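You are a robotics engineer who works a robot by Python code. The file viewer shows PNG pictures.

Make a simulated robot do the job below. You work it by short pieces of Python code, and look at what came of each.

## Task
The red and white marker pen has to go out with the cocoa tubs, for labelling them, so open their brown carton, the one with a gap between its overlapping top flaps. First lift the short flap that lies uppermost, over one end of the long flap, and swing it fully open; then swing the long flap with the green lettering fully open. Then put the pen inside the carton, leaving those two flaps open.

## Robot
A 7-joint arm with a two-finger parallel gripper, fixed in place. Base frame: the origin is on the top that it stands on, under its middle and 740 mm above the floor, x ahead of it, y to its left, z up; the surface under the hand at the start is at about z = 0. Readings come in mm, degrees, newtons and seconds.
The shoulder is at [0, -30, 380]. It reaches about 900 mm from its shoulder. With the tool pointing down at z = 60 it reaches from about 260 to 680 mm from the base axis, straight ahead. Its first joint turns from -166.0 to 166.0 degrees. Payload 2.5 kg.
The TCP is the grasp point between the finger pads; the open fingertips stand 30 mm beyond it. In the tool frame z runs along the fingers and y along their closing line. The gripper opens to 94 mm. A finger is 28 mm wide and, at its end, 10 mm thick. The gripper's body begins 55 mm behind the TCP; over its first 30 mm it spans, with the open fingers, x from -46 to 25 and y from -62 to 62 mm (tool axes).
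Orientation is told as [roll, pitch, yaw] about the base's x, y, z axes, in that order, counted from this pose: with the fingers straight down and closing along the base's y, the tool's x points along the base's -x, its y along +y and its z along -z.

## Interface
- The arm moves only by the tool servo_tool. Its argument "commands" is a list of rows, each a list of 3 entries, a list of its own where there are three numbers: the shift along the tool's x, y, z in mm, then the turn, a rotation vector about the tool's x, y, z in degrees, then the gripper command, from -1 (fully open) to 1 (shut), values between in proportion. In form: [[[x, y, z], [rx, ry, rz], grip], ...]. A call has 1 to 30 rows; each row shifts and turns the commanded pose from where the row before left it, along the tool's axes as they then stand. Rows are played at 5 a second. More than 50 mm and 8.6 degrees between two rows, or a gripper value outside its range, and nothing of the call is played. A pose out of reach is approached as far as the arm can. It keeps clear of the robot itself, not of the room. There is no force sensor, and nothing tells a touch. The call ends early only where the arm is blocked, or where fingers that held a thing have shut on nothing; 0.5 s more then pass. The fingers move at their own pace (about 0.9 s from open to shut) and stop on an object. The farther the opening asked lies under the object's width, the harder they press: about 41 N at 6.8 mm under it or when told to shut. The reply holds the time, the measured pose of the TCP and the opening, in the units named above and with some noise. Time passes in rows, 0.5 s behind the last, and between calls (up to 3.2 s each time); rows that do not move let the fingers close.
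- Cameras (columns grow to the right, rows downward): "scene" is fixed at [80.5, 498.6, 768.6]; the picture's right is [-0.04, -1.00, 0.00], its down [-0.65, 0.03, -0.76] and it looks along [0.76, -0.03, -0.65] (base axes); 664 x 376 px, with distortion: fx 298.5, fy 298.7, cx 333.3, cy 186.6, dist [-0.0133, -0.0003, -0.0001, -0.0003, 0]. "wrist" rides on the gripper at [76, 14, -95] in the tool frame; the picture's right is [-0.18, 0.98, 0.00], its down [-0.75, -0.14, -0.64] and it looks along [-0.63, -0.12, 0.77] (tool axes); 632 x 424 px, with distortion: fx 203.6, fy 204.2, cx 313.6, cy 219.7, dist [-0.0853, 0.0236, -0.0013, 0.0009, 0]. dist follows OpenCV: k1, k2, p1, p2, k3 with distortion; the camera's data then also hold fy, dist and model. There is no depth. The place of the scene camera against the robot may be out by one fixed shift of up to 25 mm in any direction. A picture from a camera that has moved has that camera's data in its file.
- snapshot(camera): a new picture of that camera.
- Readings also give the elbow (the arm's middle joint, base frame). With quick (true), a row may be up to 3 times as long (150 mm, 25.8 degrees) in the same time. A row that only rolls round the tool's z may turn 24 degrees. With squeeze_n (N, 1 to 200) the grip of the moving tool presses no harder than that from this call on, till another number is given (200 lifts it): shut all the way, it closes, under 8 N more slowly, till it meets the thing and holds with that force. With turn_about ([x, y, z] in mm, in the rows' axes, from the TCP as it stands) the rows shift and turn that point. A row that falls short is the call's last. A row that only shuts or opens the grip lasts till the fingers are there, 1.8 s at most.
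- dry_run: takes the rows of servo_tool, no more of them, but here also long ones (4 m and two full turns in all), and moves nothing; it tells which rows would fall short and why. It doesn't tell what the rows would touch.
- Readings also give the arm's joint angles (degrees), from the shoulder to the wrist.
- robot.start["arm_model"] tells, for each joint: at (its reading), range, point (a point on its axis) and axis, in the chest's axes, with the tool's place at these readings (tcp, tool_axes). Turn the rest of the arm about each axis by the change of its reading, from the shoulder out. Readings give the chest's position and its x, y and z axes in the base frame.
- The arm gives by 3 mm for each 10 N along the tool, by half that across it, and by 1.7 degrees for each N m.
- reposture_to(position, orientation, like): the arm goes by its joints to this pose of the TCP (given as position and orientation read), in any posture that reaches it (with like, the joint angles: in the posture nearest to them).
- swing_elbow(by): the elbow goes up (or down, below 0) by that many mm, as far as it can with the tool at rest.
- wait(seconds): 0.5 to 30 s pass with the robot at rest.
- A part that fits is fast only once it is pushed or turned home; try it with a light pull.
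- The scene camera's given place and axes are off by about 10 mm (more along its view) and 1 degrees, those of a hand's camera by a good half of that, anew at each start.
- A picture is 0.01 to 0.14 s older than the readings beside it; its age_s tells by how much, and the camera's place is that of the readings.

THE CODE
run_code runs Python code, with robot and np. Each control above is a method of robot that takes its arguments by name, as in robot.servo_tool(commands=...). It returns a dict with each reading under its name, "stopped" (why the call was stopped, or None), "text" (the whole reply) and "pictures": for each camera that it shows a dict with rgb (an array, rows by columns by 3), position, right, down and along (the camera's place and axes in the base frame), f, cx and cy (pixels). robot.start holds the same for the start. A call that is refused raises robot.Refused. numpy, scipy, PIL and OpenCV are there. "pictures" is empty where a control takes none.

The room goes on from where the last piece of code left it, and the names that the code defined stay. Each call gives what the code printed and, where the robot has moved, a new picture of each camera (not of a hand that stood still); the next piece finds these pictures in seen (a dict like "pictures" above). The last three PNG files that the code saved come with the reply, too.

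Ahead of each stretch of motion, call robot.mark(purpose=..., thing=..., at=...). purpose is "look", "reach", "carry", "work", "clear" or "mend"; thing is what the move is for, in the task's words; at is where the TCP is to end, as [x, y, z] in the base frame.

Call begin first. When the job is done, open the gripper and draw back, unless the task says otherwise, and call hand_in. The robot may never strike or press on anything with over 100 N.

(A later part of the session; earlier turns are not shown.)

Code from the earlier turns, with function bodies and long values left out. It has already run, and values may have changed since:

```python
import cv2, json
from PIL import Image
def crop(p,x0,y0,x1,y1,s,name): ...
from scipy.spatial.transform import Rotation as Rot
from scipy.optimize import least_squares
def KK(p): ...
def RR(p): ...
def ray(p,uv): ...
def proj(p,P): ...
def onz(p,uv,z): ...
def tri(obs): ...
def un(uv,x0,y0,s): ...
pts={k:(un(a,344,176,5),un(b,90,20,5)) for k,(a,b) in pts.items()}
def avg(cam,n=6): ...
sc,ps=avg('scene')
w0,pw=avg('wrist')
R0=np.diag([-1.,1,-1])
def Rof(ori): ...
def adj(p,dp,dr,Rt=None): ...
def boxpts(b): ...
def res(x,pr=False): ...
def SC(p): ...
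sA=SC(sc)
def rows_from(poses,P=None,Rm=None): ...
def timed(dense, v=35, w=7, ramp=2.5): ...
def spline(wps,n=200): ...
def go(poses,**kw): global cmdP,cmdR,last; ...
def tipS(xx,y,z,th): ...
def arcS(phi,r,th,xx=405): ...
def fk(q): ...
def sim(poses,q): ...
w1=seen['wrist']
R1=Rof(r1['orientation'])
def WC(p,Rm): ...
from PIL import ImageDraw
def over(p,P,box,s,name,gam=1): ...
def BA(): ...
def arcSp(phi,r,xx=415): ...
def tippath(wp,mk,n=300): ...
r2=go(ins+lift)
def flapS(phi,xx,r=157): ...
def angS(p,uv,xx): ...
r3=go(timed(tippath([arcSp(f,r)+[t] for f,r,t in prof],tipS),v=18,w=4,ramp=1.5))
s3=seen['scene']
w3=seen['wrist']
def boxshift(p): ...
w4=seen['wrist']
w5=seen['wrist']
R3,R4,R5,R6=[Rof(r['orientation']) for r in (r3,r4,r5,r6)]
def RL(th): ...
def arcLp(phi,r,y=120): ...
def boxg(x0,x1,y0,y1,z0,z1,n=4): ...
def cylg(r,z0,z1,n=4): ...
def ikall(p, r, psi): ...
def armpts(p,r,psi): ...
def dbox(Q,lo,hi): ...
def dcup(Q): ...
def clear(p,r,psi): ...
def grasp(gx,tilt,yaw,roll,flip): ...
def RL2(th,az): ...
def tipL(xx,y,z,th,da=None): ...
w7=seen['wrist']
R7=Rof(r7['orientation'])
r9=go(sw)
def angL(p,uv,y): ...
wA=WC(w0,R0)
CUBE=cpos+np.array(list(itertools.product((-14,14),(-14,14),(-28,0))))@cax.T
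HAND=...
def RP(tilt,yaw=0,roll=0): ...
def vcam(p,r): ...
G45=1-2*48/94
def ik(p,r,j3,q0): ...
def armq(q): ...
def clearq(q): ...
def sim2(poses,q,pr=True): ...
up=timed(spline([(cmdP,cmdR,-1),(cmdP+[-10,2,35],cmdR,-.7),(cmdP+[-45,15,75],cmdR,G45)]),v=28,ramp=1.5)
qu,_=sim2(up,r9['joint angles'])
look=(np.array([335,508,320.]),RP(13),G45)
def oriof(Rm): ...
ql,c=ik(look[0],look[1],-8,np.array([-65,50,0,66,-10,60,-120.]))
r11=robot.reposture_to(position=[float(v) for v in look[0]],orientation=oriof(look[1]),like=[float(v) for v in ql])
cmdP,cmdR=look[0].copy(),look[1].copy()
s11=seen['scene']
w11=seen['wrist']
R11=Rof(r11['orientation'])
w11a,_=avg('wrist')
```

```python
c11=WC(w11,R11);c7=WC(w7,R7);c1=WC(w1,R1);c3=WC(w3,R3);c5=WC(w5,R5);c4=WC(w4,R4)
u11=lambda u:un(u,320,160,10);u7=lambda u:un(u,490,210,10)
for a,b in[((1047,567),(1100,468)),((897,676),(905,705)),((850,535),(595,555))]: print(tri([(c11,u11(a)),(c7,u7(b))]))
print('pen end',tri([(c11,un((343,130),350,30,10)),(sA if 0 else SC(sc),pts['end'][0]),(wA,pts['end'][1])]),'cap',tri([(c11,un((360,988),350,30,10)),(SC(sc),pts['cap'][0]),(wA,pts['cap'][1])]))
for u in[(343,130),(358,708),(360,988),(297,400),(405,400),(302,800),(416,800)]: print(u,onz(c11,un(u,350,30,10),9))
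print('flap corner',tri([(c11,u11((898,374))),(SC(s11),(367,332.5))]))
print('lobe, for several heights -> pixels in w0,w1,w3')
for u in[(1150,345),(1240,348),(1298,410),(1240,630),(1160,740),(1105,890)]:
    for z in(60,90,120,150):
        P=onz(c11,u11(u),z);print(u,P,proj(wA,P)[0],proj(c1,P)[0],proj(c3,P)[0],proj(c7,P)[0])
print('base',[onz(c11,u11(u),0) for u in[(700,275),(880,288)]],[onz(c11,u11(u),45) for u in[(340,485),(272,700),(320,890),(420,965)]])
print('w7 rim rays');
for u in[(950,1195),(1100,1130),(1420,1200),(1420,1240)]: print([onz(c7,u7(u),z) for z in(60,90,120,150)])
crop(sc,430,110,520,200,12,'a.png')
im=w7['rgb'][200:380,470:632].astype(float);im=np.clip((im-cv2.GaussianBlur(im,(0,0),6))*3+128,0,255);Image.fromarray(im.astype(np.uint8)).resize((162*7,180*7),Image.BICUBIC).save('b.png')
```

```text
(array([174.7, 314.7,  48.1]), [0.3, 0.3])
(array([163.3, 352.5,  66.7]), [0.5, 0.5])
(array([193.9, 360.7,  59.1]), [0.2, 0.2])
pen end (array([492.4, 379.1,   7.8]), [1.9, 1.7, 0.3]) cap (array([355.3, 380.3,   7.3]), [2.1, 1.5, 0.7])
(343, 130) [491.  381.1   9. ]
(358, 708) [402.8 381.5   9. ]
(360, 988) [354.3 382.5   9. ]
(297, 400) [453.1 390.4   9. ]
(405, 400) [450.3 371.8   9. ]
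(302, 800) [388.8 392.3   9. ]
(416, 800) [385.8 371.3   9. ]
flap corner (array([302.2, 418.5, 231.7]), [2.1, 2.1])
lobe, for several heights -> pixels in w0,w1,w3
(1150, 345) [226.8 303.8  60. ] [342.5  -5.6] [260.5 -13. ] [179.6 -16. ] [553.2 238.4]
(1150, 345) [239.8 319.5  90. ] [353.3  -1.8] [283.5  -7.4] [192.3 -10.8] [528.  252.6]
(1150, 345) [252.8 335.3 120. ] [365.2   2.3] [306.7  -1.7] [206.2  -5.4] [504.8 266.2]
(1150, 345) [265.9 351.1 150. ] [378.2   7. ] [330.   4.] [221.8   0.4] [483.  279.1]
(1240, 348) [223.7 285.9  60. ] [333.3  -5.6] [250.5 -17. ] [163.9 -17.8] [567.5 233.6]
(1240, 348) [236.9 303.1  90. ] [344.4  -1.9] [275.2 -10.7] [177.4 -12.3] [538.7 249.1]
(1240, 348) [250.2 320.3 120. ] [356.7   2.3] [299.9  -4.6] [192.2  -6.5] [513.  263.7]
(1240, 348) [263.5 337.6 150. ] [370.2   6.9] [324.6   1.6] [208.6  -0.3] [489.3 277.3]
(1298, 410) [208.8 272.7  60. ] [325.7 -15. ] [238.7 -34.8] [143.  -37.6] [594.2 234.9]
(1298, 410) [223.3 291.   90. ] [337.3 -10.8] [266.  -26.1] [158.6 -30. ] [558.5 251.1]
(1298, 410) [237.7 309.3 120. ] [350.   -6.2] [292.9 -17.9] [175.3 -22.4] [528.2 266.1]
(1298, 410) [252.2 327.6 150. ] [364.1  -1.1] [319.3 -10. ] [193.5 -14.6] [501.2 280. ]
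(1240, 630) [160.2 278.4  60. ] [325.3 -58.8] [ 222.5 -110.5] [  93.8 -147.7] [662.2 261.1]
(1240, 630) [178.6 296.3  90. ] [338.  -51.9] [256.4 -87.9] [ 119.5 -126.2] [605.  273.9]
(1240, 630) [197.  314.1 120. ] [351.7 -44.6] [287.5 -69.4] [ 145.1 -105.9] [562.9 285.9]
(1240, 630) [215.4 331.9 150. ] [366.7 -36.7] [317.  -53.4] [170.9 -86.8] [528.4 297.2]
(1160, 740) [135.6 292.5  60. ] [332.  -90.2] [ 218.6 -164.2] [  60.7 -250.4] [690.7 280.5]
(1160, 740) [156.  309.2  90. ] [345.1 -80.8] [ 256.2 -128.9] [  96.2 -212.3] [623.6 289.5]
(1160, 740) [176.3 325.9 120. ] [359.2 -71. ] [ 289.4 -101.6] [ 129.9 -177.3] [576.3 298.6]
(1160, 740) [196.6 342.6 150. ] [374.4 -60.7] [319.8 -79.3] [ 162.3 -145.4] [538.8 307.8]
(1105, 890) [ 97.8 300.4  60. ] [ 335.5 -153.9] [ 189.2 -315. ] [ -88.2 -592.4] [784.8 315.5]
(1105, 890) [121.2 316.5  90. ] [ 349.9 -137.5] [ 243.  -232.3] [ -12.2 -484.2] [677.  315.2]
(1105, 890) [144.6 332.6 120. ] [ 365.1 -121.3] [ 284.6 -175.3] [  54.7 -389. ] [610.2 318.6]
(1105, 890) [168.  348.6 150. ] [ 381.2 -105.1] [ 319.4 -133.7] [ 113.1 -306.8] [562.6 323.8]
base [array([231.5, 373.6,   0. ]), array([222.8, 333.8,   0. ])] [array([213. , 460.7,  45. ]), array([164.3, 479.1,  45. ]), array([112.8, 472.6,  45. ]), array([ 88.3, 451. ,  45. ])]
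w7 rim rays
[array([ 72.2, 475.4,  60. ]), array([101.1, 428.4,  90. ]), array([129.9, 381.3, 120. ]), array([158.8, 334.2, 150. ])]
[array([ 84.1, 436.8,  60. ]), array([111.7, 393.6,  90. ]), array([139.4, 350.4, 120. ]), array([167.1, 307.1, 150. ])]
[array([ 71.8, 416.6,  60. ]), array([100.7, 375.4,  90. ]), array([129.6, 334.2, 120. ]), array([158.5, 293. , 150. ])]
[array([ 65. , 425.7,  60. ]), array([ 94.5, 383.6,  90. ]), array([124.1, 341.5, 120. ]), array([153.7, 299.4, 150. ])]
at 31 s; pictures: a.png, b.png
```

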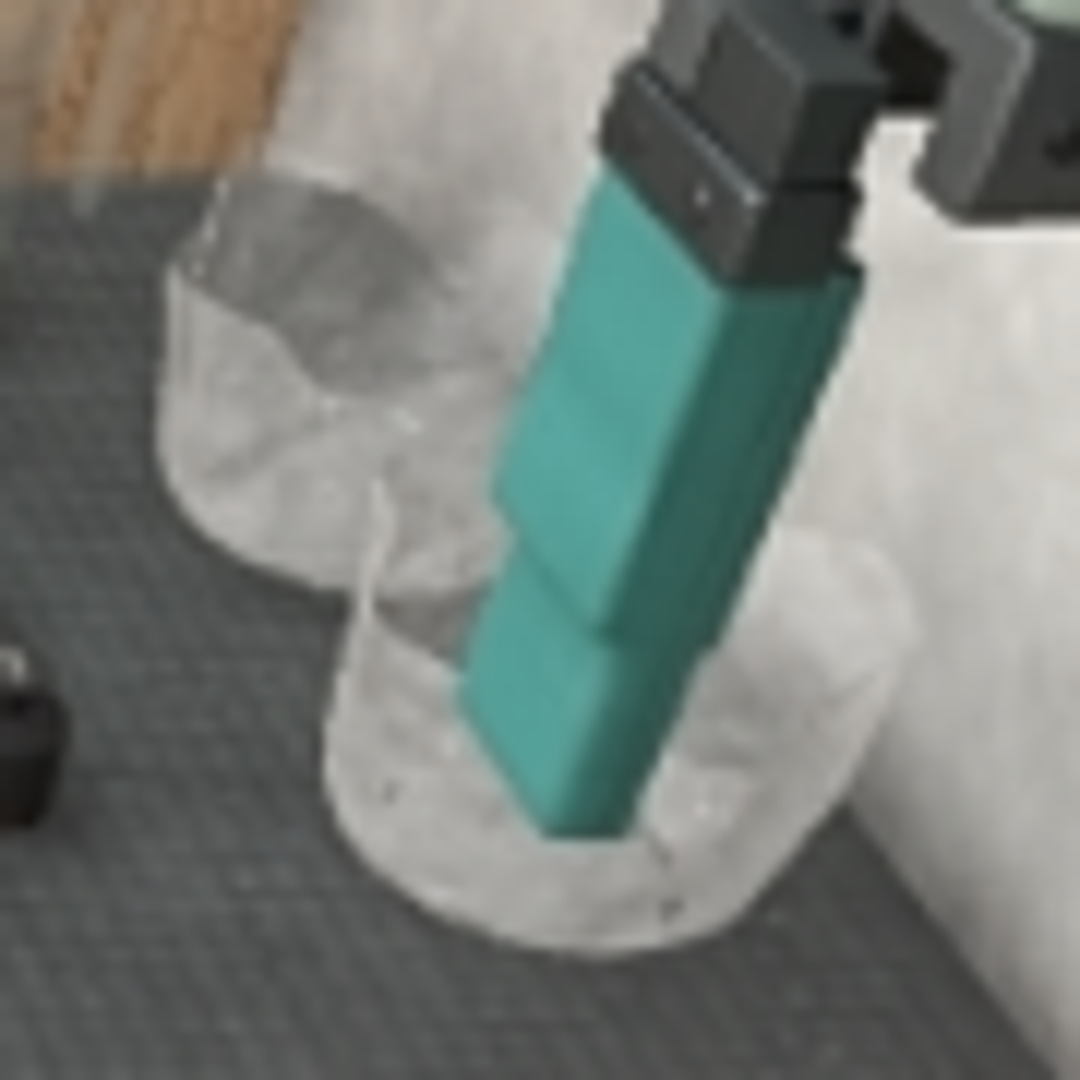

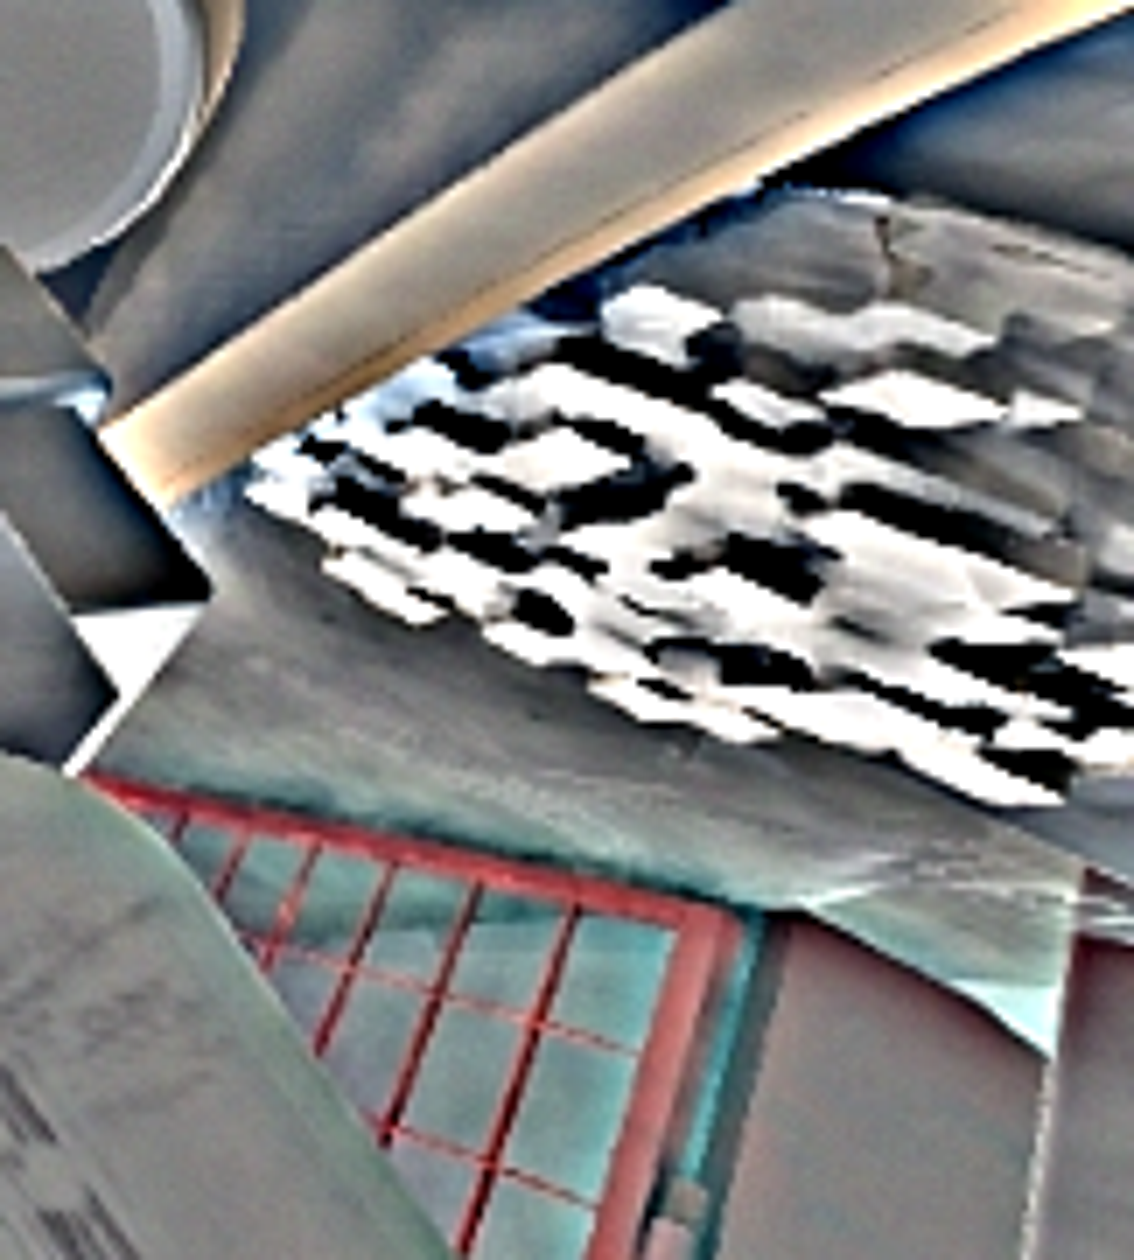

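```python
def enh(p,box,s,g=2.2):
    x0,y0,x1,y1=box;a=p['rgb'][y0:y1,x0:x1].astype(float);a=np.clip((a-np.median(a))*g+110,0,255)
    return Image.fromarray(a.astype(np.uint8)).resize(((x1-x0)*s,(y1-y0)*s),Image.BICUBIC)
im=Image.new('RGB',(1440,1440))
for i,(p,x0) in enumerate([(w0,310),(w1,250),(w3,190),(w4,150)]): im.paste(enh(p,(x0,0,x0+120,30),12),(0,360*i))
im.save('a.png')
enh(sc,(300,326,460,376),9).save('b.png')
c2=vcam(np.array(r2['position']),Rof(r2['orientation']))
for nm,c,us in[('w0',wA,[(352,0),(362,6),(371,7),(380,5),(386,0)]),('w1',c1,[(288,6),(303,9.5),(307,8.5)]),('w2',c2,[(226,9),(238,13),(250,9),(255,0)]),('w3',c3,[(231,4),(241,0)]),('scene',SC(sc),[(380,375),(420,375)])]:
    for u in us: print(nm,u,[onz(c,u,z) for z in(60,90,120,150,180)])
```

```text
w0 (352, 0) [array([237.6, 321.7,  60. ]), array([241.8, 317. ,  90. ]), array([246. , 312.3, 120. ]), array([250.1, 307.5, 150. ]), array([254.3, 302.8, 180. ])]
w0 (362, 6) [array([249.5, 341.1,  60. ]), array([253.1, 335.4,  90. ]), array([256.6, 329.6, 120. ]), array([260.2, 323.9, 150. ]), array([263.7, 318.1, 180. ])]
w0 (371, 7) [array([254., 359.,  60.]), array([257.3, 352.4,  90. ]), array([260.6, 345.7, 120. ]), array([263.9, 339. , 150. ]), array([267.2, 332.3, 180. ])]
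w0 (380, 5) [array([254., 377.,  60.]), array([257.4, 369.3,  90. ]), array([260.7, 361.7, 120. ]), array([264. , 354.1, 150. ]), array([267.3, 346.4, 180. ])]
w0 (386, 0) [array([248.9, 388.6,  60. ]), array([252.5, 380.3,  90. ]), array([256.1, 372.1, 120. ]), array([259.7, 363.8, 150. ]), array([263.3, 355.6, 180. ])]
w1 (288, 6) [array([247.1, 357.9,  60. ]), array([254.3, 324.3,  90. ]), array([261.6, 290.7, 120. ]), array([268.8, 257.1, 150. ]), array([276.1, 223.5, 180. ])]
w1 (303, 9.5) [array([251.6, 397.1,  60. ]), array([258.4, 359.9,  90. ]), array([265.2, 322.7, 120. ]), array([272.1, 285.5, 150. ]), array([278.9, 248.2, 180. ])]
w1 (307, 8.5) [array([250.2, 409.4,  60. ]), array([257.2, 371. ,  90. ]), array([264.1, 332.7, 120. ]), array([271.1, 294.3, 150. ]), array([278., 256., 180.])]
w2 (226, 9) [array([247.4, 358. ,  60. ]), array([253.8, 343.4,  90. ]), array([260.2, 328.8, 120. ]), array([266.5, 314.2, 150. ]), array([272.9, 299.6, 180. ])]
w2 (238, 13) [array([253.2, 377.1,  60. ]), array([259.1, 361.2,  90. ]), array([265.1, 345.2, 120. ]), array([271. , 329.3, 150. ]), array([277. , 313.4, 180. ])]
w2 (250, 9) [array([249.4, 401.8,  60. ]), array([255.6, 384.1,  90. ]), array([261.8, 366.4, 120. ]), array([268.1, 348.7, 150. ]), array([274.3, 331. , 180. ])]
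w2 (255, 0) [array([238.7, 416. ,  60. ]), array([245.7, 397.3,  90. ]), array([252.7, 378.6, 120. ]), array([259.7, 359.9, 150. ]), array([266.6, 341.2, 180. ])]
w3 (231, 4) [array([252. , 361.3,  60. ]), array([257.9, 360.8,  90. ]), array([263.9, 360.3, 120. ]), array([269.8, 359.8, 150. ]), array([275.8, 359.3, 180. ])]
w3 (241, 0) [array([250. , 376.7,  60. ]), array([256.1, 375.1,  90. ]), array([262.2, 373.5, 120. ]), array([268.3, 371.9, 150. ]), array([274.4, 370.3, 180. ])]
scene (380, 375) [array([288.7, 378.5,  60. ]), array([279.6, 383.2,  90. ]), array([270.6, 387.8, 120. ]), array([261.6, 392.4, 150. ]), array([252.5, 397. , 180. ])]
scene (420, 375) [array([284.2, 295.7,  60. ]), array([275.4, 303.9,  90. ]), array([266.5, 312.1, 120. ]), array([257.7, 320.3, 150. ]), array([248.8, 328.5, 180. ])]
at 31 s; pictures: a.png, b.png
```

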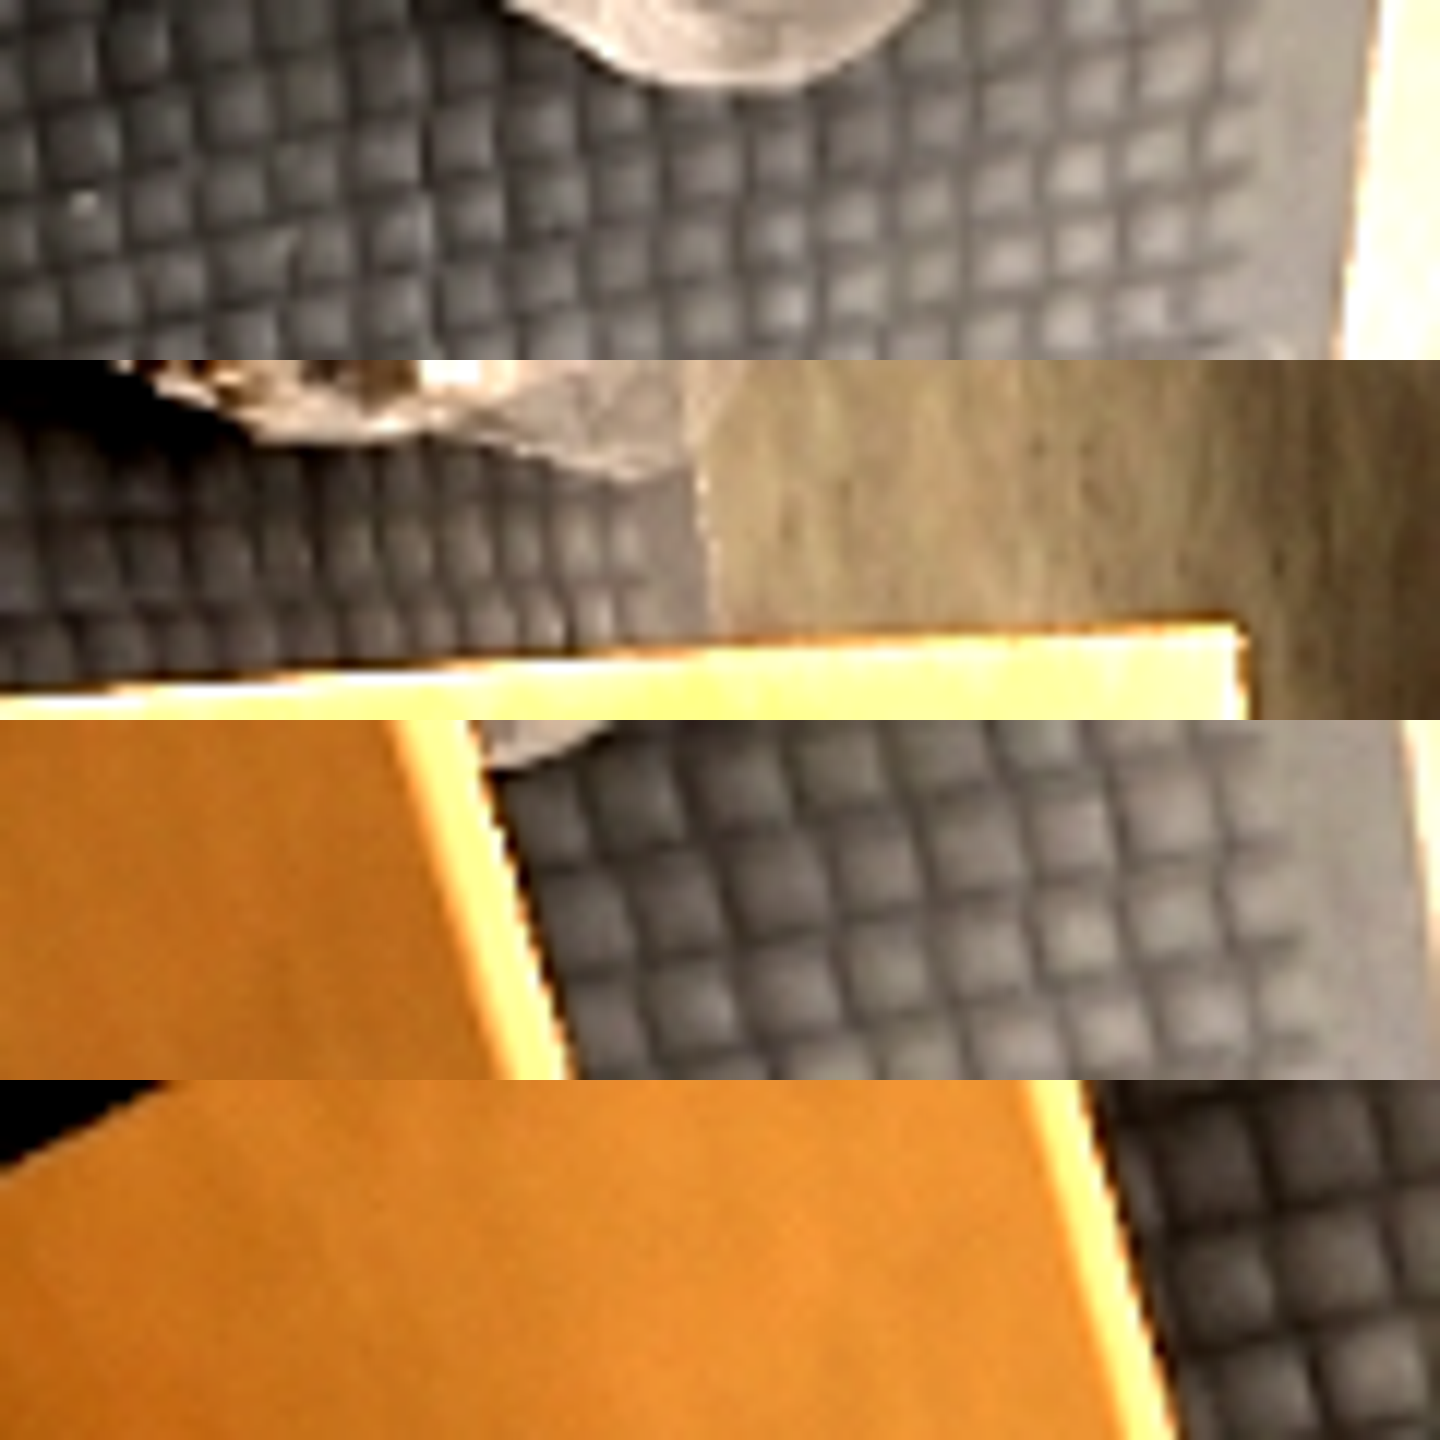

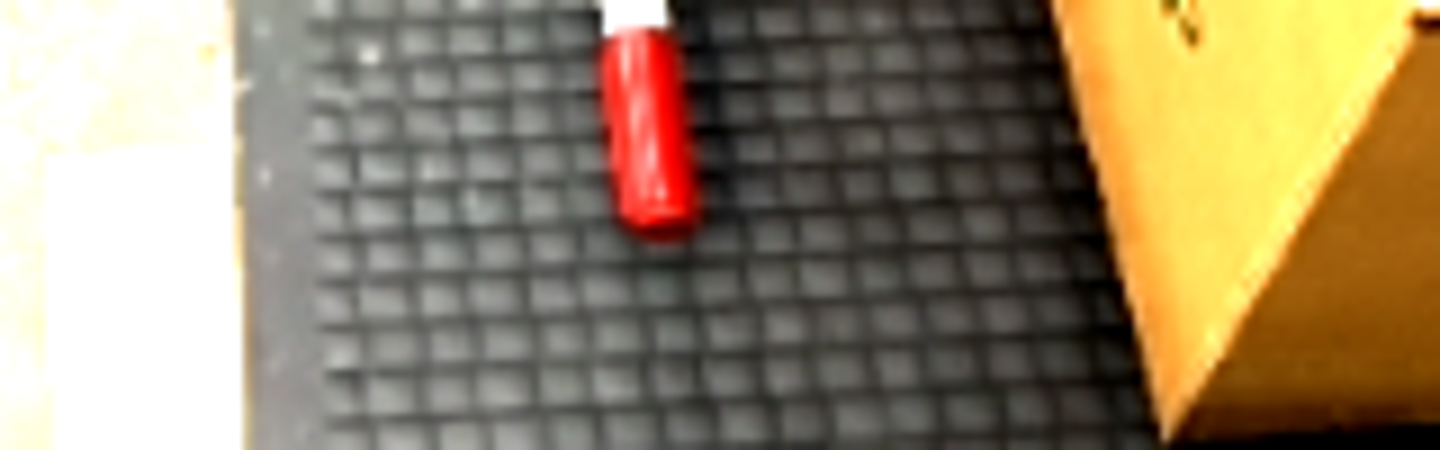

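```python
def dots(p,Q,box,s,name,gam=.7):
    x0,y0,x1,y1=box;a=(255*(p['rgb'][y0:y1,x0:x1]/255)**gam).astype(np.uint8)
    im=Image.fromarray(a).resize(((x1-x0)*s,(y1-y0)*s),Image.BICUBIC);d=ImageDraw.Draw(im)
    for Qi,col in zip(Q,[(255,0,0),(0,0,255),(255,0,255),(0,160,0),(255,200,0)]):
        for u in proj(p,Qi):
            u=((u[0]-x0+.5)*s-.5,(u[1]-y0+.5)*s-.5)
            if max(map(abs,u))<1e4:d.ellipse([u[0]-2,u[1]-2,u[0]+2,u[1]+2],fill=col)
    im.save(name)
def parts(q,n=2):
    P,Rm,Ps,As=fk(q);W=Ps[5];f=As[4];j6=As[5];nn=np.cross(j6,f)
    return [W+cylg(30,-41,41,n)@np.array([f,nn,j6]),W+boxg(-28,28,-30,30,25,70,n)@np.array([np.cross(j6,As[6]),j6,As[6]]),W+boxg(-31,31,-33,33,-150,-35,n)@np.array([nn,j6,f]),W+cylg(42,-230,-150,n)@np.array([nn,j6,f])]
dots(SC(s11),parts(r11['joint angles']),(240,160,640,350),4,'a.png');dots(SC(s3),parts(r3['joint angles']),(370,60,664,220),5,'b.png')
```

```text
at 31 s; pictures: a.png, b.png
```

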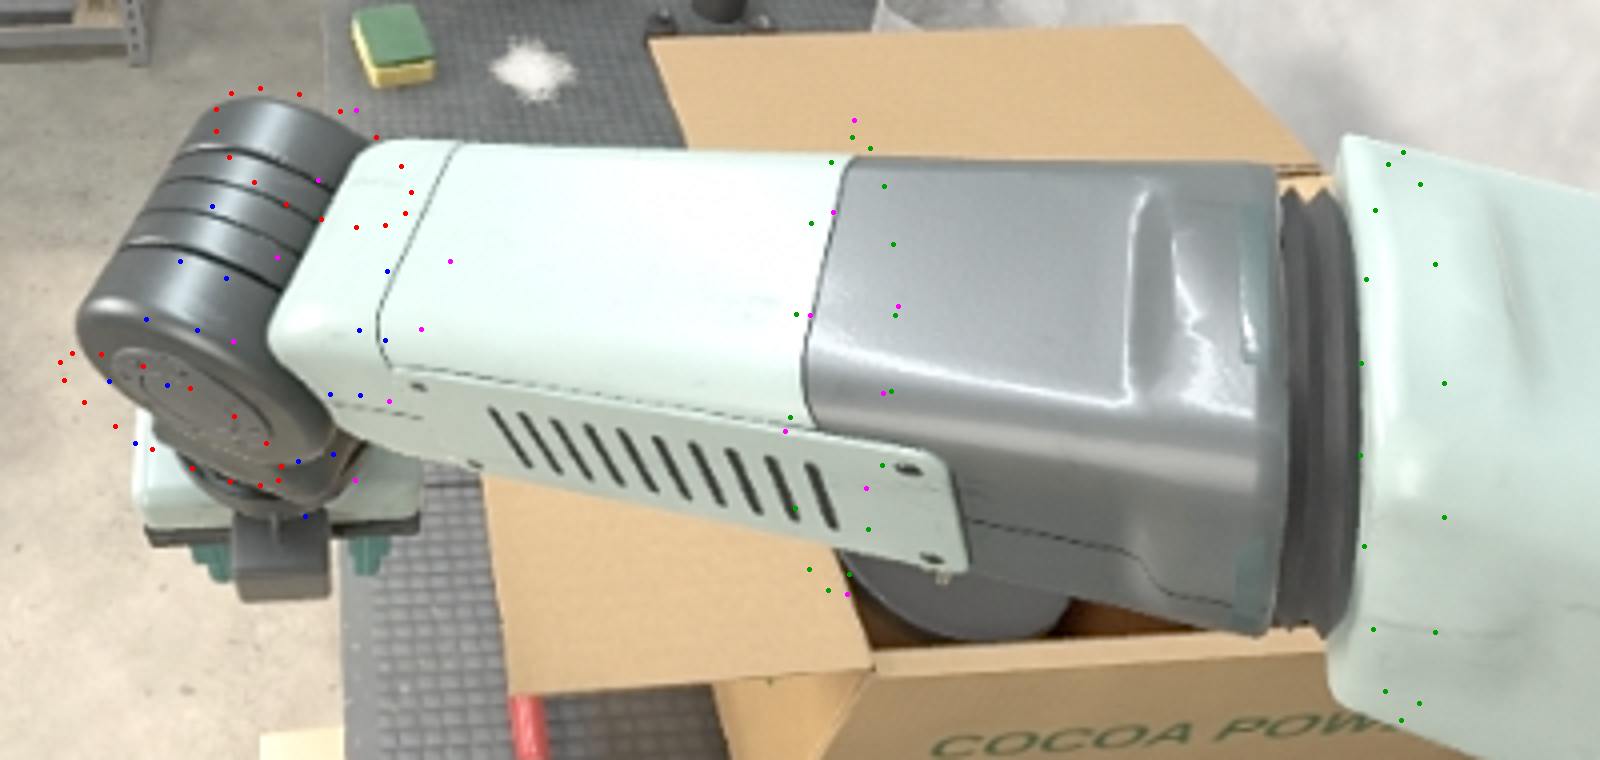

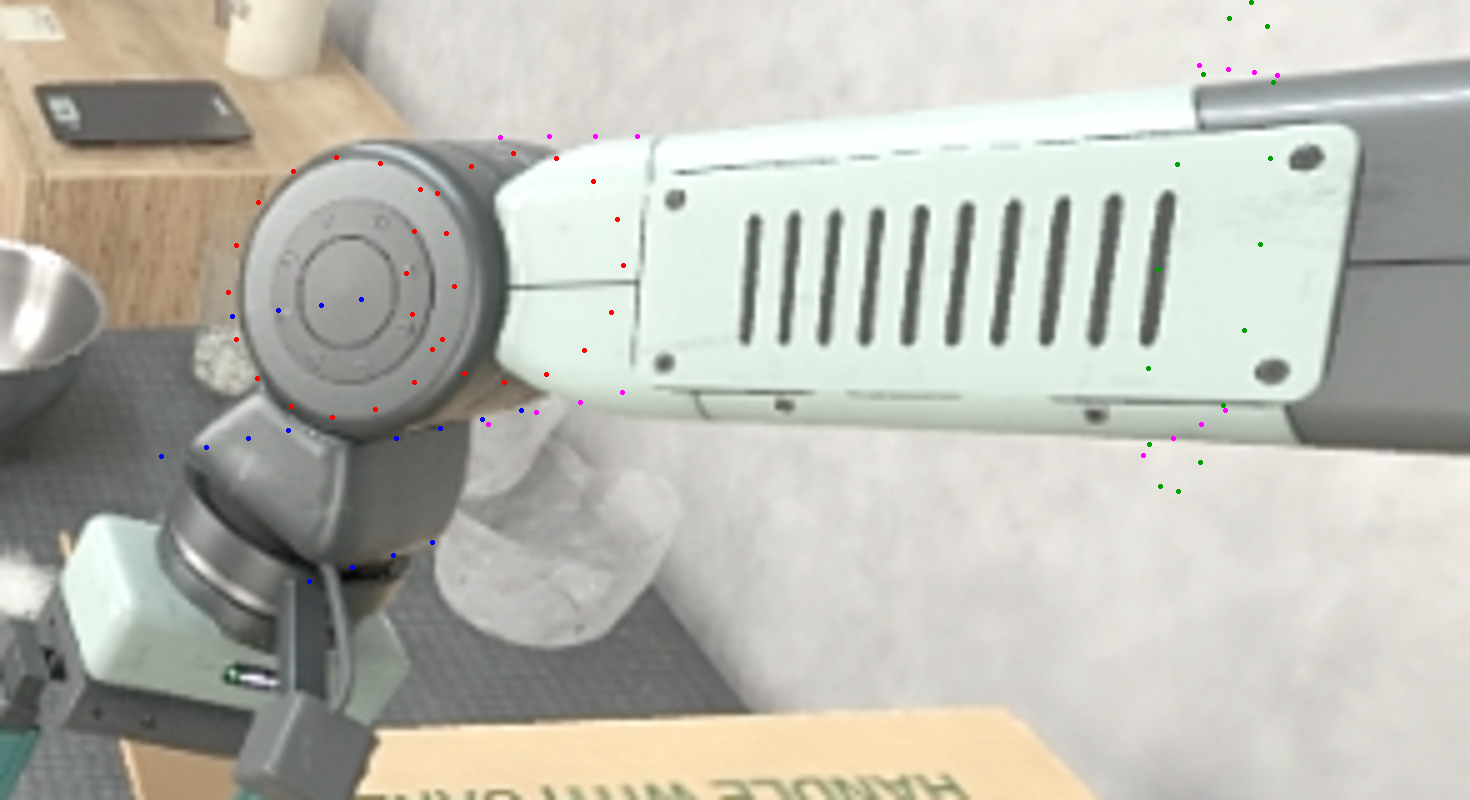

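```python
print('cage',tri([(c1,(465,160)),(c11,(88,258)),(c7,(575,331))]),onz(c11,(88,258),-740),onz(c11,(185,289),-740),onz(c11,(329,226),-740))
def armq(q):
    P,Rm,Ps,As=fk(q);W=Ps[5];f=As[4];j6=As[5];nn=np.cross(j6,f)
    return np.concatenate([P+HAND@Rm.T,W+M1@np.array([f,nn,j6]),W+M2@np.array([np.cross(j6,As[6]),j6,As[6]]),W+M3@np.array([nn,j6,f])])
M1=cylg(32,-40,40,7);M2=boxg(-28,28,-29,29,25,70,5);M3=np.r_[boxg(-31,31,-32,32,-100,-35,6),boxg(-32,32,-33,33,-230,-100,6),boxg(-48,48,-48,48,-340,-230,3)]
HAND=np.r_[boxg(-27,27,-56,56,-103,-55),boxg(-46,-20,-18,18,-98,-55),cylg(34,-135,-103,4),CUBE,boxg(35,72,-5,20,-135,-110)]
def dcyl(Q,c):
    q=np.c_[np.hypot(Q[:,0]-c[0],Q[:,1]-c[1])-c[2],Q[:,2]-c[3]];return (np.linalg.norm(np.maximum(q,0),axis=1)+np.minimum(q.max(1),0)).min()
def dcup(Q): return min(dcyl(Q,[152,385,98,128]),dcyl(Q,[215,342,46,128]))
def clearq(q):
    Q=armq(q);return np.array([dbox(Q,[301.5,260,230],[603,418.5,237]),dbox(Q,[301,-152,0],[760,261,236]),dcup(Q),Q[:,2].min()])
def grasp(gx,tilt,yaw,roll,flip=1,z=2.5,y=380.5):
    Rm=Rot.from_euler('x',-roll,degrees=True).as_matrix()@Rot.from_euler('z',-yaw,degrees=True).as_matrix()@Rot.from_euler('y',-tilt,degrees=True).as_matrix()@Rof([0,0,180])
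    return np.array([gx,y,z+24*abs(np.sin(np.radians(roll)))])-Rm@np.array([-13.5,0,30]),Rm
import time;t0=time.time()
for j3,qs in [(-15,[-75,60,-15,92,-60,30,-60]),(-35,[-85,75,-35,92,-50,15,-60]),(-47,[-91,84,-47,94,-18,5,-76])]:
  for yaw,roll in [(0,0),(10,0),(14,3),(20,4)]:
    res_=[];q0=np.array(qs,float)
    for gx in range(395,446,10):
        for t in range(40,53,2):
            q,c=ik(*grasp(gx,t,yaw,roll),j3,q0)
            if c<1e-8: cl=clearq(q);res_.append((cl.min(),gx,t,cl,q))
    b=max(res_,key=lambda a:a[0]);print(j3,yaw,roll,b[1:],round(time.time()-t0))
```

```text
cage (array([397.6, 161.6, 424.5]), [45.8, 190.0, 157.5]) [-272.9 2551.8 -740. ] [-681.6 1832.  -740. ] [-246.9  548.  -740. ]
-15 0 0 (405, 40, array([ 9. , 63.5, 10.8, 46.7]), array([-68.4,  68.5, -15. ,  94.6, -92.4,  21.7, -26. ])) 0
-15 10 0 (415, 44, array([ 9.4, 69.5,  8. , 41.1]), array([-69.4,  71.5, -15. ,  88.2, -74.1,  29.4, -35.1])) 1
-15 14 3 (405, 42, array([10. , 76.4, 10.5, 43.2]), array([-70.2,  72.1, -15. ,  84.8, -59.9,  33.1, -47.1])) 1
-15 20 4 (395, 40, array([11.9, 81.4, 15.5, 45.2]), array([-70.6,  72.7, -15. ,  81.3, -48.7,  37.4, -53.1])) 2
-35 0 0 (425, 44, array([13.4, 63.5, 11.1, 41.1]), array([-81.6,  76.6, -35. ,  92.7, -82. ,   8.6, -22.9])) 2
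-35 10 0 (395, 40, array([14.9, 68.5, 13.5, 46.7]), array([-83.8,  75.7, -35. ,  90.6, -25.7,  14.1, -70.1])) 3
-35 14 3 (395, 40, array([15.8, 75.7, 13.6, 46. ]), array([-83.5,  76.9, -35. ,  86. , -18.4,  22.1, -75.7])) 3
-35 20 4 (435, 48, array([19. , 85.4, 18.4, 33.6]), array([-80.4,  82.5, -35. ,  74.9, -26.6,  33.8, -65.2])) 3
-47 0 0 (415, 42, array([14.8, 63.5, 19.1, 43.9]), array([ -89.7,   82.2,  -47. ,   93.7,   68.7,    5.1, -164.5])) 4
-47 10 0 (445, 48, array([17.9, 70.6, 12.3, 35.2]), array([-87.2,  85.8, -47. ,  84.2,  -4.6,  14.1, -83.6])) 4
-47 14 3 (405, 40, array([19.5, 75.7, 17.3, 46. ]), array([ -89.1,   83.1,  -47. ,   84.7,   16.3,   22.1, -103.4])) 5
-47 20 4 (405, 40, array([20.8, 81.4, 19.7, 45.2]), array([-88. ,  84.2, -47. ,  79.9,  12.6,  29.8, -95.6])) 5
at 31 s; pictures: none, as the robot has not moved
```

```python
def tipP(xx,y,z,t,yaw,g=G45):
    p,r=grasp(xx,t,yaw,0,z=z,y=y);return (p,r,g)
c0=cmdP+cmdR@[-13.5,0,30];print(c0)
G40=1-2*42/94
wp=[[*c0,13,0],[385,502,175,31,5],[418,492,62,45,9],[426,470,32,48.5,11],[428,425,28,49,12]]
pA=timed(tippath(wp,tipP),v=24,w=5)
pB=timed(tippath([wp[-1],[428,395,26,49,12],[427,382,22,48,11.5],[416,380.5,2.5,42.5,10]],tipP),v=10,w=3,ramp=1.5)
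q,cl=sim2(pA,r11['joint angles']);print();q,cl=sim2(pB,q)
print(robot.dry_run(commands=rows_from(pA+pB))['text'])
```

```text
[328.6 508.  287.7]
[338.6 507.7 313.2] [ -65.2   47.8   -6.6   64.2   -8.6   61.5 -114.9] elbow [127.9 236.9 598. ] clear [127.3 227.6 237.1 355.1]
[345.5 507.1 299.4] [ -66.2   48.7   -8.1   65.7  -10.1   58.4 -113. ] elbow [125.6 241.6 593.6] clear [112.4 219.5 222.7 338.8]
[355.2 506.1 278.4] [ -67.7   50.3  -10.5   67.4  -12.4   54.1 -109.9] elbow [121.9 249.6 585.2] clear [ 90.  208.6 201.6 314. ]
[364.2 505.  257.1] [ -69.4   52.4  -13.1   68.8  -14.5   50.3 -106.4] elbow [117.8 258.8 574.7] clear [ 68.1 199.9 181.  288.9]
[372.3 503.9 235.4] [ -71.1   54.7  -15.7   69.7  -16.4   46.8 -102.8] elbow [113.1 268.8 561.8] clear [ 48.1 193.7 161.5 263.5]
[379.4 502.7 213.4] [-72.8  57.5 -18.5  70.2 -18.2  43.8 -98.9] elbow [107.9 279.4 546.6] clear [ 34.2 189.8 143.6 237.8]
[385.6 501.5 191.1] [-74.6  60.6 -21.3  70.2 -19.6  41.2 -95. ] elbow [102.3 290.1 529.1] clear [ 29.9 186.2 127.9 211.9]
[391.  500.5 168.6] [-76.2  64.1 -24.   69.7 -20.8  39.2 -91.2] elbow [ 96.7 300.3 509.3] clear [ 27.6 185.  115.6 186. ]
[395.8 499.4 146. ] [-77.7  67.8 -26.5  68.7 -21.8  37.6 -87.4] elbow [ 91.3 309.5 487.4] clear [ 29.4 184.4 103.2 160. ]
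[400.3 497.7 123.3] [-79.   71.7 -29.   67.3 -22.4  36.6 -83.6] elbow [ 86.3 317.4 463.7] clear [ 32.3 183.4  88.8 134.1]
[404.8 495.1 100.8] [-80.   75.9 -31.4  65.5 -22.8  36.1 -79.9] elbow [ 82.  323.5 438.5] clear [ 46.6 181.6  76.2 108.3]
[409.2 488.8  79.1] [-80.9  79.8 -33.7  64.1 -23.1  35.9 -76.2] elbow [ 78.1 327.6 414.4] clear [ 42.6 176.3  67.1  83.5]
[412.6 473.8  62.4] [-82.1  82.2 -35.9  65.5 -23.4  34.3 -72.6] elbow [ 72.3 329.9 400. ] clear [ 33.1 162.2  46.   64.4]
[414.1 451.   58.8] [-83.4  81.6 -37.5  71.1 -23.7  30.6 -70.4] elbow [ 64.6 331.1 404.4] clear [ 21.  139.9  35.5  60.4]
[414.5 435.6  58. ] [-84.3  81.  -38.6  75.  -24.   27.9 -69.2] elbow [ 59.4 331.7 408.3] clear [ 20.9 124.7  30.5  59.3]
[414.5 427.9  57.9] [-84.8  80.7 -39.1  77.  -24.2  26.4 -68.6] elbow [ 56.7 331.9 410.4] clear [ 19.9 117.   28.2  59.2]

[414.5 423.3  57.8] [-85.1  80.6 -39.4  78.2 -24.3  25.5 -68.3] elbow [ 55.1 332.1 411.6] clear [ 17.8 112.4  26.8  59.2]
[414.5 414.1  57.4] [-85.6  80.3 -40.1  80.4 -24.5  23.7 -67.7] elbow [ 52.  332.4 413.2] clear [ 11.6 103.2  24.6  58.8]
[414.5 404.9  56.7] [-86.1  80.2 -40.7  82.5 -24.6  22.  -67.1] elbow [ 48.9 332.7 414.3] clear [ 9.9 94.1 21.5 58. ]
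[414.5 395.8  55.6] [-86.6  80.2 -41.4  84.6 -24.8  20.2 -66.5] elbow [ 46.1 333.1 414.7] clear [10.4 84.9 18.4 57. ]
[414.2 386.8  53.6] [-86.8  80.  -41.7  86.7 -25.   18.  -66.3] elbow [ 45.1 333.  416.4] clear [ 9.9 75.7 15.6 55.7]
[411.8 383.3  46.1] [-85.7  79.3 -40.3  87.6 -25.3  16.1 -67.4] elbow [ 51.4 331.8 420.3] clear [ 8.1 71.3 13.9 50.9]
[407.9 382.5  37.9] [-84.2  78.4 -38.2  88.  -25.6  14.9 -68.8] elbow [ 59.9 329.9 424.8] clear [ 8.3 69.7 12.6 45.8]
[405.8 382.3  33.7] [-83.4  78.  -37.1  88.  -25.7  14.5 -69.5] elbow [ 64.5 328.9 426.9] clear [ 9.4 69.1 12.  43.2]
every row is in reach
at 31 s; pictures: scene, wrist
```

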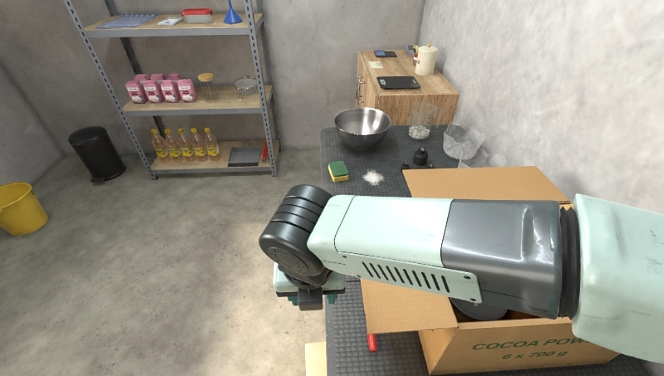

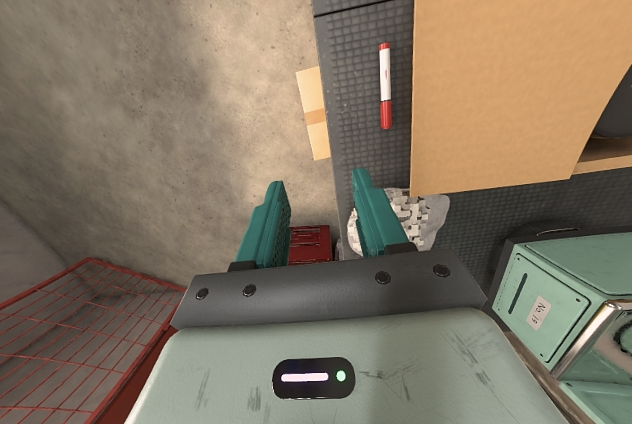

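```python
wp=[[*c0,13,0],[385,502,175,31,7],[418,488,64,45,13],[423,463,34,48.5,16],[424,420,30,49,17]]
pA=timed(tippath(wp,tipP),v=24,w=5)
q,cl=sim2(pA,r11['joint angles'],False);print(q,cl.min(0))
d=robot.dry_run(commands=rows_from(pA))['text'];print(d)
if cl.min()>18 and d=='every row is in reach':
    robot.mark(purpose="reach",thing="the red and white marker pen",at=[float(v) for v in pA[-1][0]])
    r12=go(pA);print(clearq(r12['joint angles']))
```

```text
[-83.8  80.5 -37.5  74.8 -23.   32.  -67.2] [ 16.7 116.4  31.6  61.3]
every row is in reach
at 31 s; pictures: scene, wrist
```

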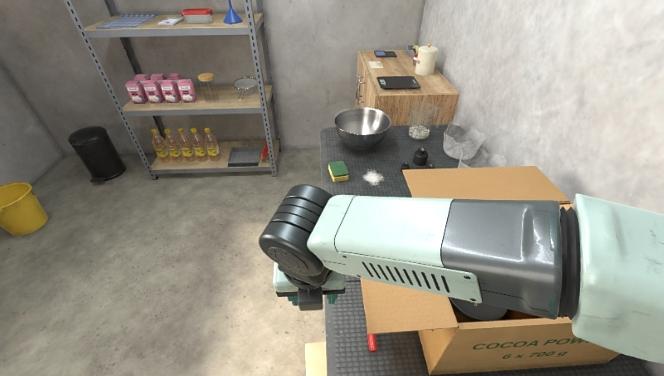

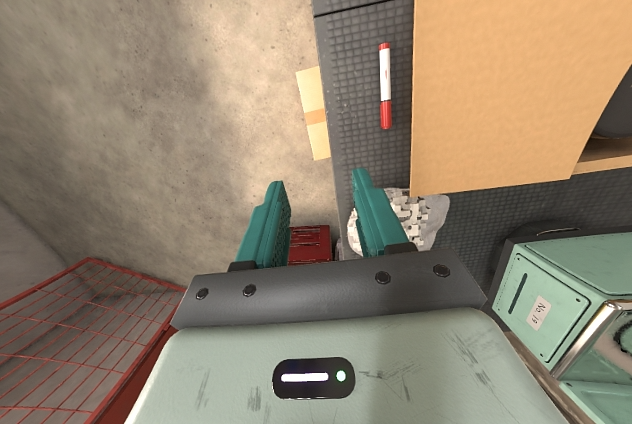

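```python
wp=[[*c0,13,0],[385,502,175,31,7],[418,488,62,46,13],[422,463,32,50,16],[423,420,28,50.5,17]]
pA=timed(tippath(wp,tipP),v=24,w=5)
q,cl=sim2(pA,r11['joint angles'],False);print(q,cl.min(0))
d=robot.dry_run(commands=rows_from(pA))['text'];print(d)
if cl.min()>18 and d=='every row is in reach':
    robot.mark(purpose="reach",thing="the red and white marker pen",at=[float(v) for v in pA[-1][0]])
    r12=go(pA);print(clearq(r12['joint angles']))
```

```text
[-84.8  81.6 -38.5  74.5 -23.4  32.4 -65.7] [ 19.8 117.   24.9  57.1]
every row is in reach
time_s: 34.3
position: [408.9, 422.6, 56.4]
orientation: [-0.1, 50.2, 163.0]
opening: 48.1
joint angles: [-84.5, 81.3, -37.8, 74.9, -24.7, 32.2, -64.9]
elbow: [56.1, 328.1, 406.9]
joints allow a turn about the tool's z of: [290.0, -130.0]
chest position: [-0.4, 0.3, 380.0]
chest axes: [[1.0, 0.0, 0.0], [0.0, 1.0, 0.0], [0.0, 0.0, 1.0]]
stopped None err [-0.2 -1.7 -1.1] rot err [0.1 0.3 0.1]
[ 20.2 115.6  24.3  56.2]
at 34 s; pictures: scene, wrist
```

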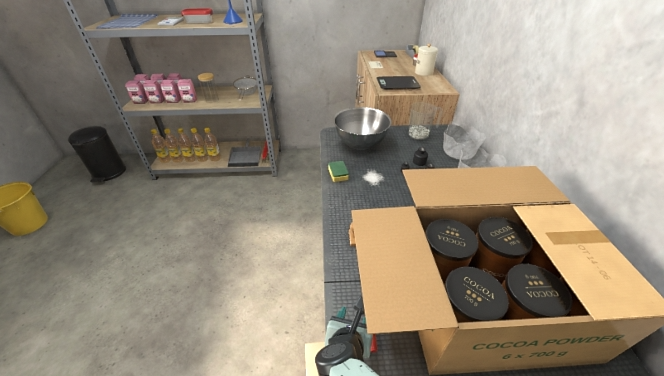

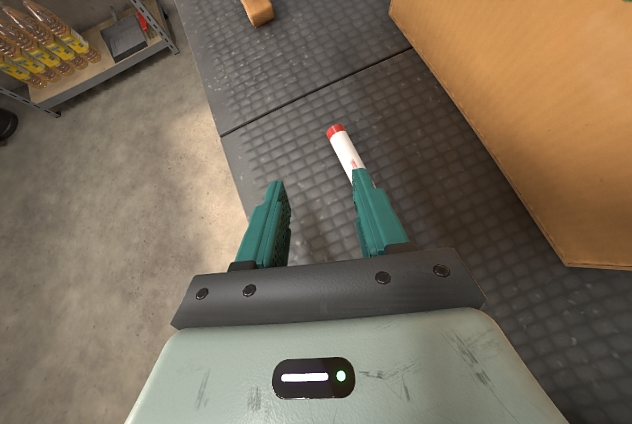

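```python
s12=seen['scene'];w12=seen['wrist'];R12=Rof(r12['orientation']);c12=WC(w12,R12)
over(c12,{'end':[492,380,9],'m':[450,380.5,9],'A0':[302,260,0],'B0':[601,259,0]},(290,0,600,290),5,'a.png',.7)
print(tri([(c12,(566,266)),(SC(sc),un((430,995),344,176,5))]),tri([(c12,(388.5,14)),(SC(sc),un((284,435),344,176,5))]))
print('seam/edge',tri([(c12,(220,137)),(SC(sc),(324.5,282)),(c11,(314,17)),(c5,(354.5,181.5))]))
print('end',tri([(c12,(334.5,129)),(c11,un((343,130),350,30,10)),(wA,pts['end'][1])]))
print('mark',tri([(c12,(354,163)),(c11,un((362,440),350,30,10)),(c5,un((512,745),230,60,9))]))
for gx,t,yaw in[(412,42.5,14),(412,43.5,16),(415,44,16),(415,44.5,18)]:
    pB=timed(tippath([wp[-1],[424,395,26,50,17],[gx+10,382,22,49,yaw+.5],[gx,380.5,2.5,t,yaw]],tipP),v=10,w=3,ramp=1.5)
    q,cl=sim2(pB,r12['joint angles'],False);print(gx,t,yaw,cl[:,0],cl[:,2])
```

```text
(array([301.2, 258. ,  -3.1]), [1.8, 1.8]) (array([609. , 255. ,  -9.2]), [0.3, 0.3])
seam/edge (array([549.1, 490. ,  -2.2]), [1.4, 2.6, 1.7, 2.6])
end (array([492.4, 379.1,   4.1]), [1.3, 0.6, 1.2])
mark (array([443.9, 381.8,  22.1]), [0.8, 1.3, 0.9])
412 42.5 14 [18.5 18.5 16.3 13.5 14.8 12.5 10.8 10.9] [24.2 21.5 19.5 16.3 11.1 10.9 11.8 12.5]
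412 43.5 16 [18.4 18.6 14.9 13.3 13.1 13.3 14. ] [24.  21.  19.  15.6 12.6 11.7 11.3]
415 44 16 [18.4 18.7 14.8 12.  10.8 13.1 13.4] [23.7 20.7 19.  16.7 15.5 13.4 12.3]
415 44.5 18 [18.4 18.7 14.9 11.2 10.9 13.5 14.2] [23.8 20.8 19.  18.2 17.6 14.1 12.3]
at 34 s; pictures: a.png
```

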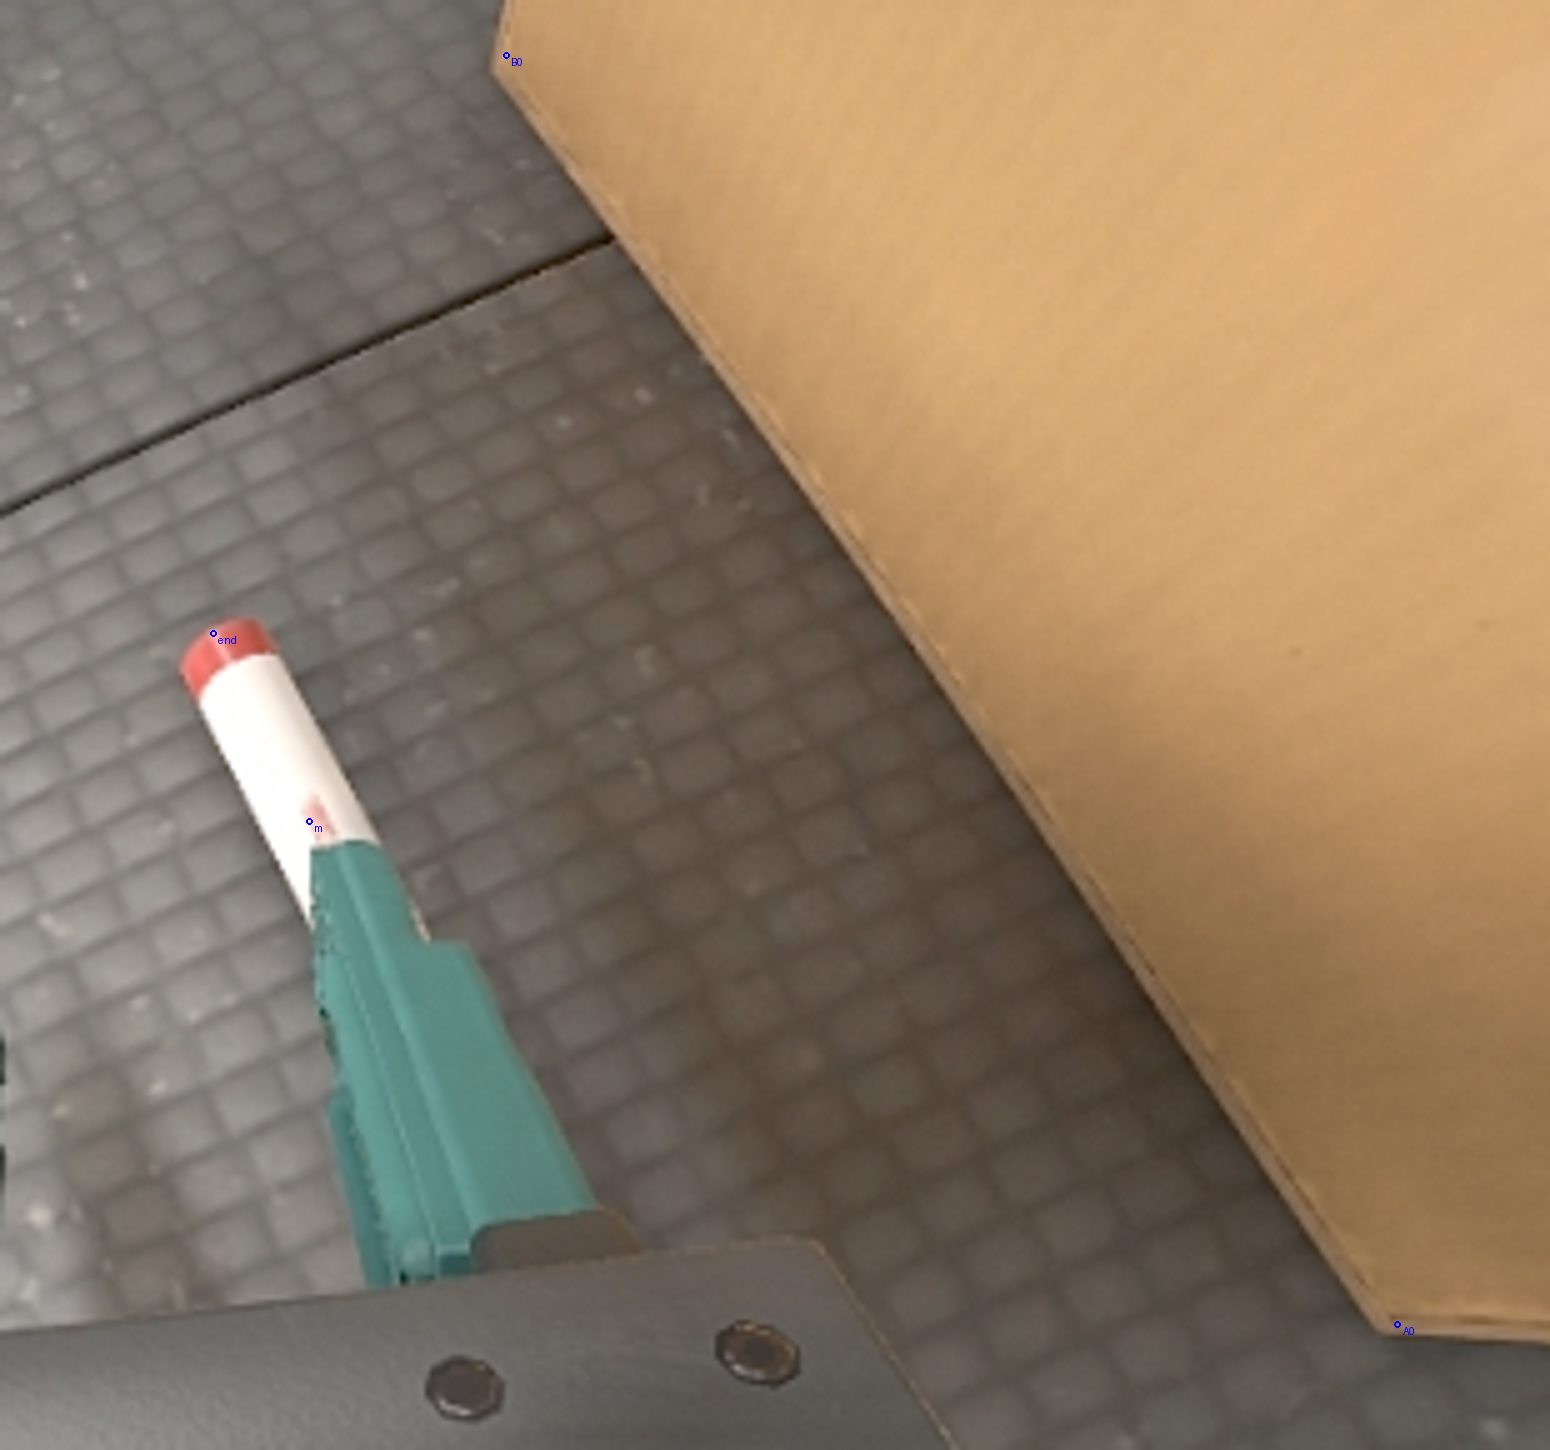

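```python
gp=[414,380.5,3,44,16]
pB=timed(tippath([wp[-1],[424,397,27,50,17],[423,383,22,49,16.5],gp],tipP),v=10,w=3,ramp=1.5)
robot.mark(purpose="reach",thing="the red and white marker pen",at=[float(v) for v in pB[-1][0]])
r13=go(pB+[(pB[-1][0],pB[-1][1],1)],squeeze_n=22);print(clearq(r13['joint angles']))
```

```text
time_s: 38.0
position: [402.5, 384.4, 34.3]
orientation: [-0.2, 43.9, 163.9]
opening: 15.9
joint angles: [-82.7, 78.5, -35.4, 84.6, -26.0, 21.7, -65.1]
elbow: [66.9, 329.1, 422.8]
joints allow a turn about the tool's z of: [300.0, -130.0]
chest position: [-0.4, 0.3, 380.0]
chest axes: [[1.0, 0.0, 0.0], [0.0, 1.0, 0.0], [0.0, 0.0, 1.0]]
stopped None err [-0.8  0.8  0.3] rot err [0.2 0.1 0. ]
[13.9 73.8 11.5 41.5]
at 38 s; pictures: scene, wrist
```

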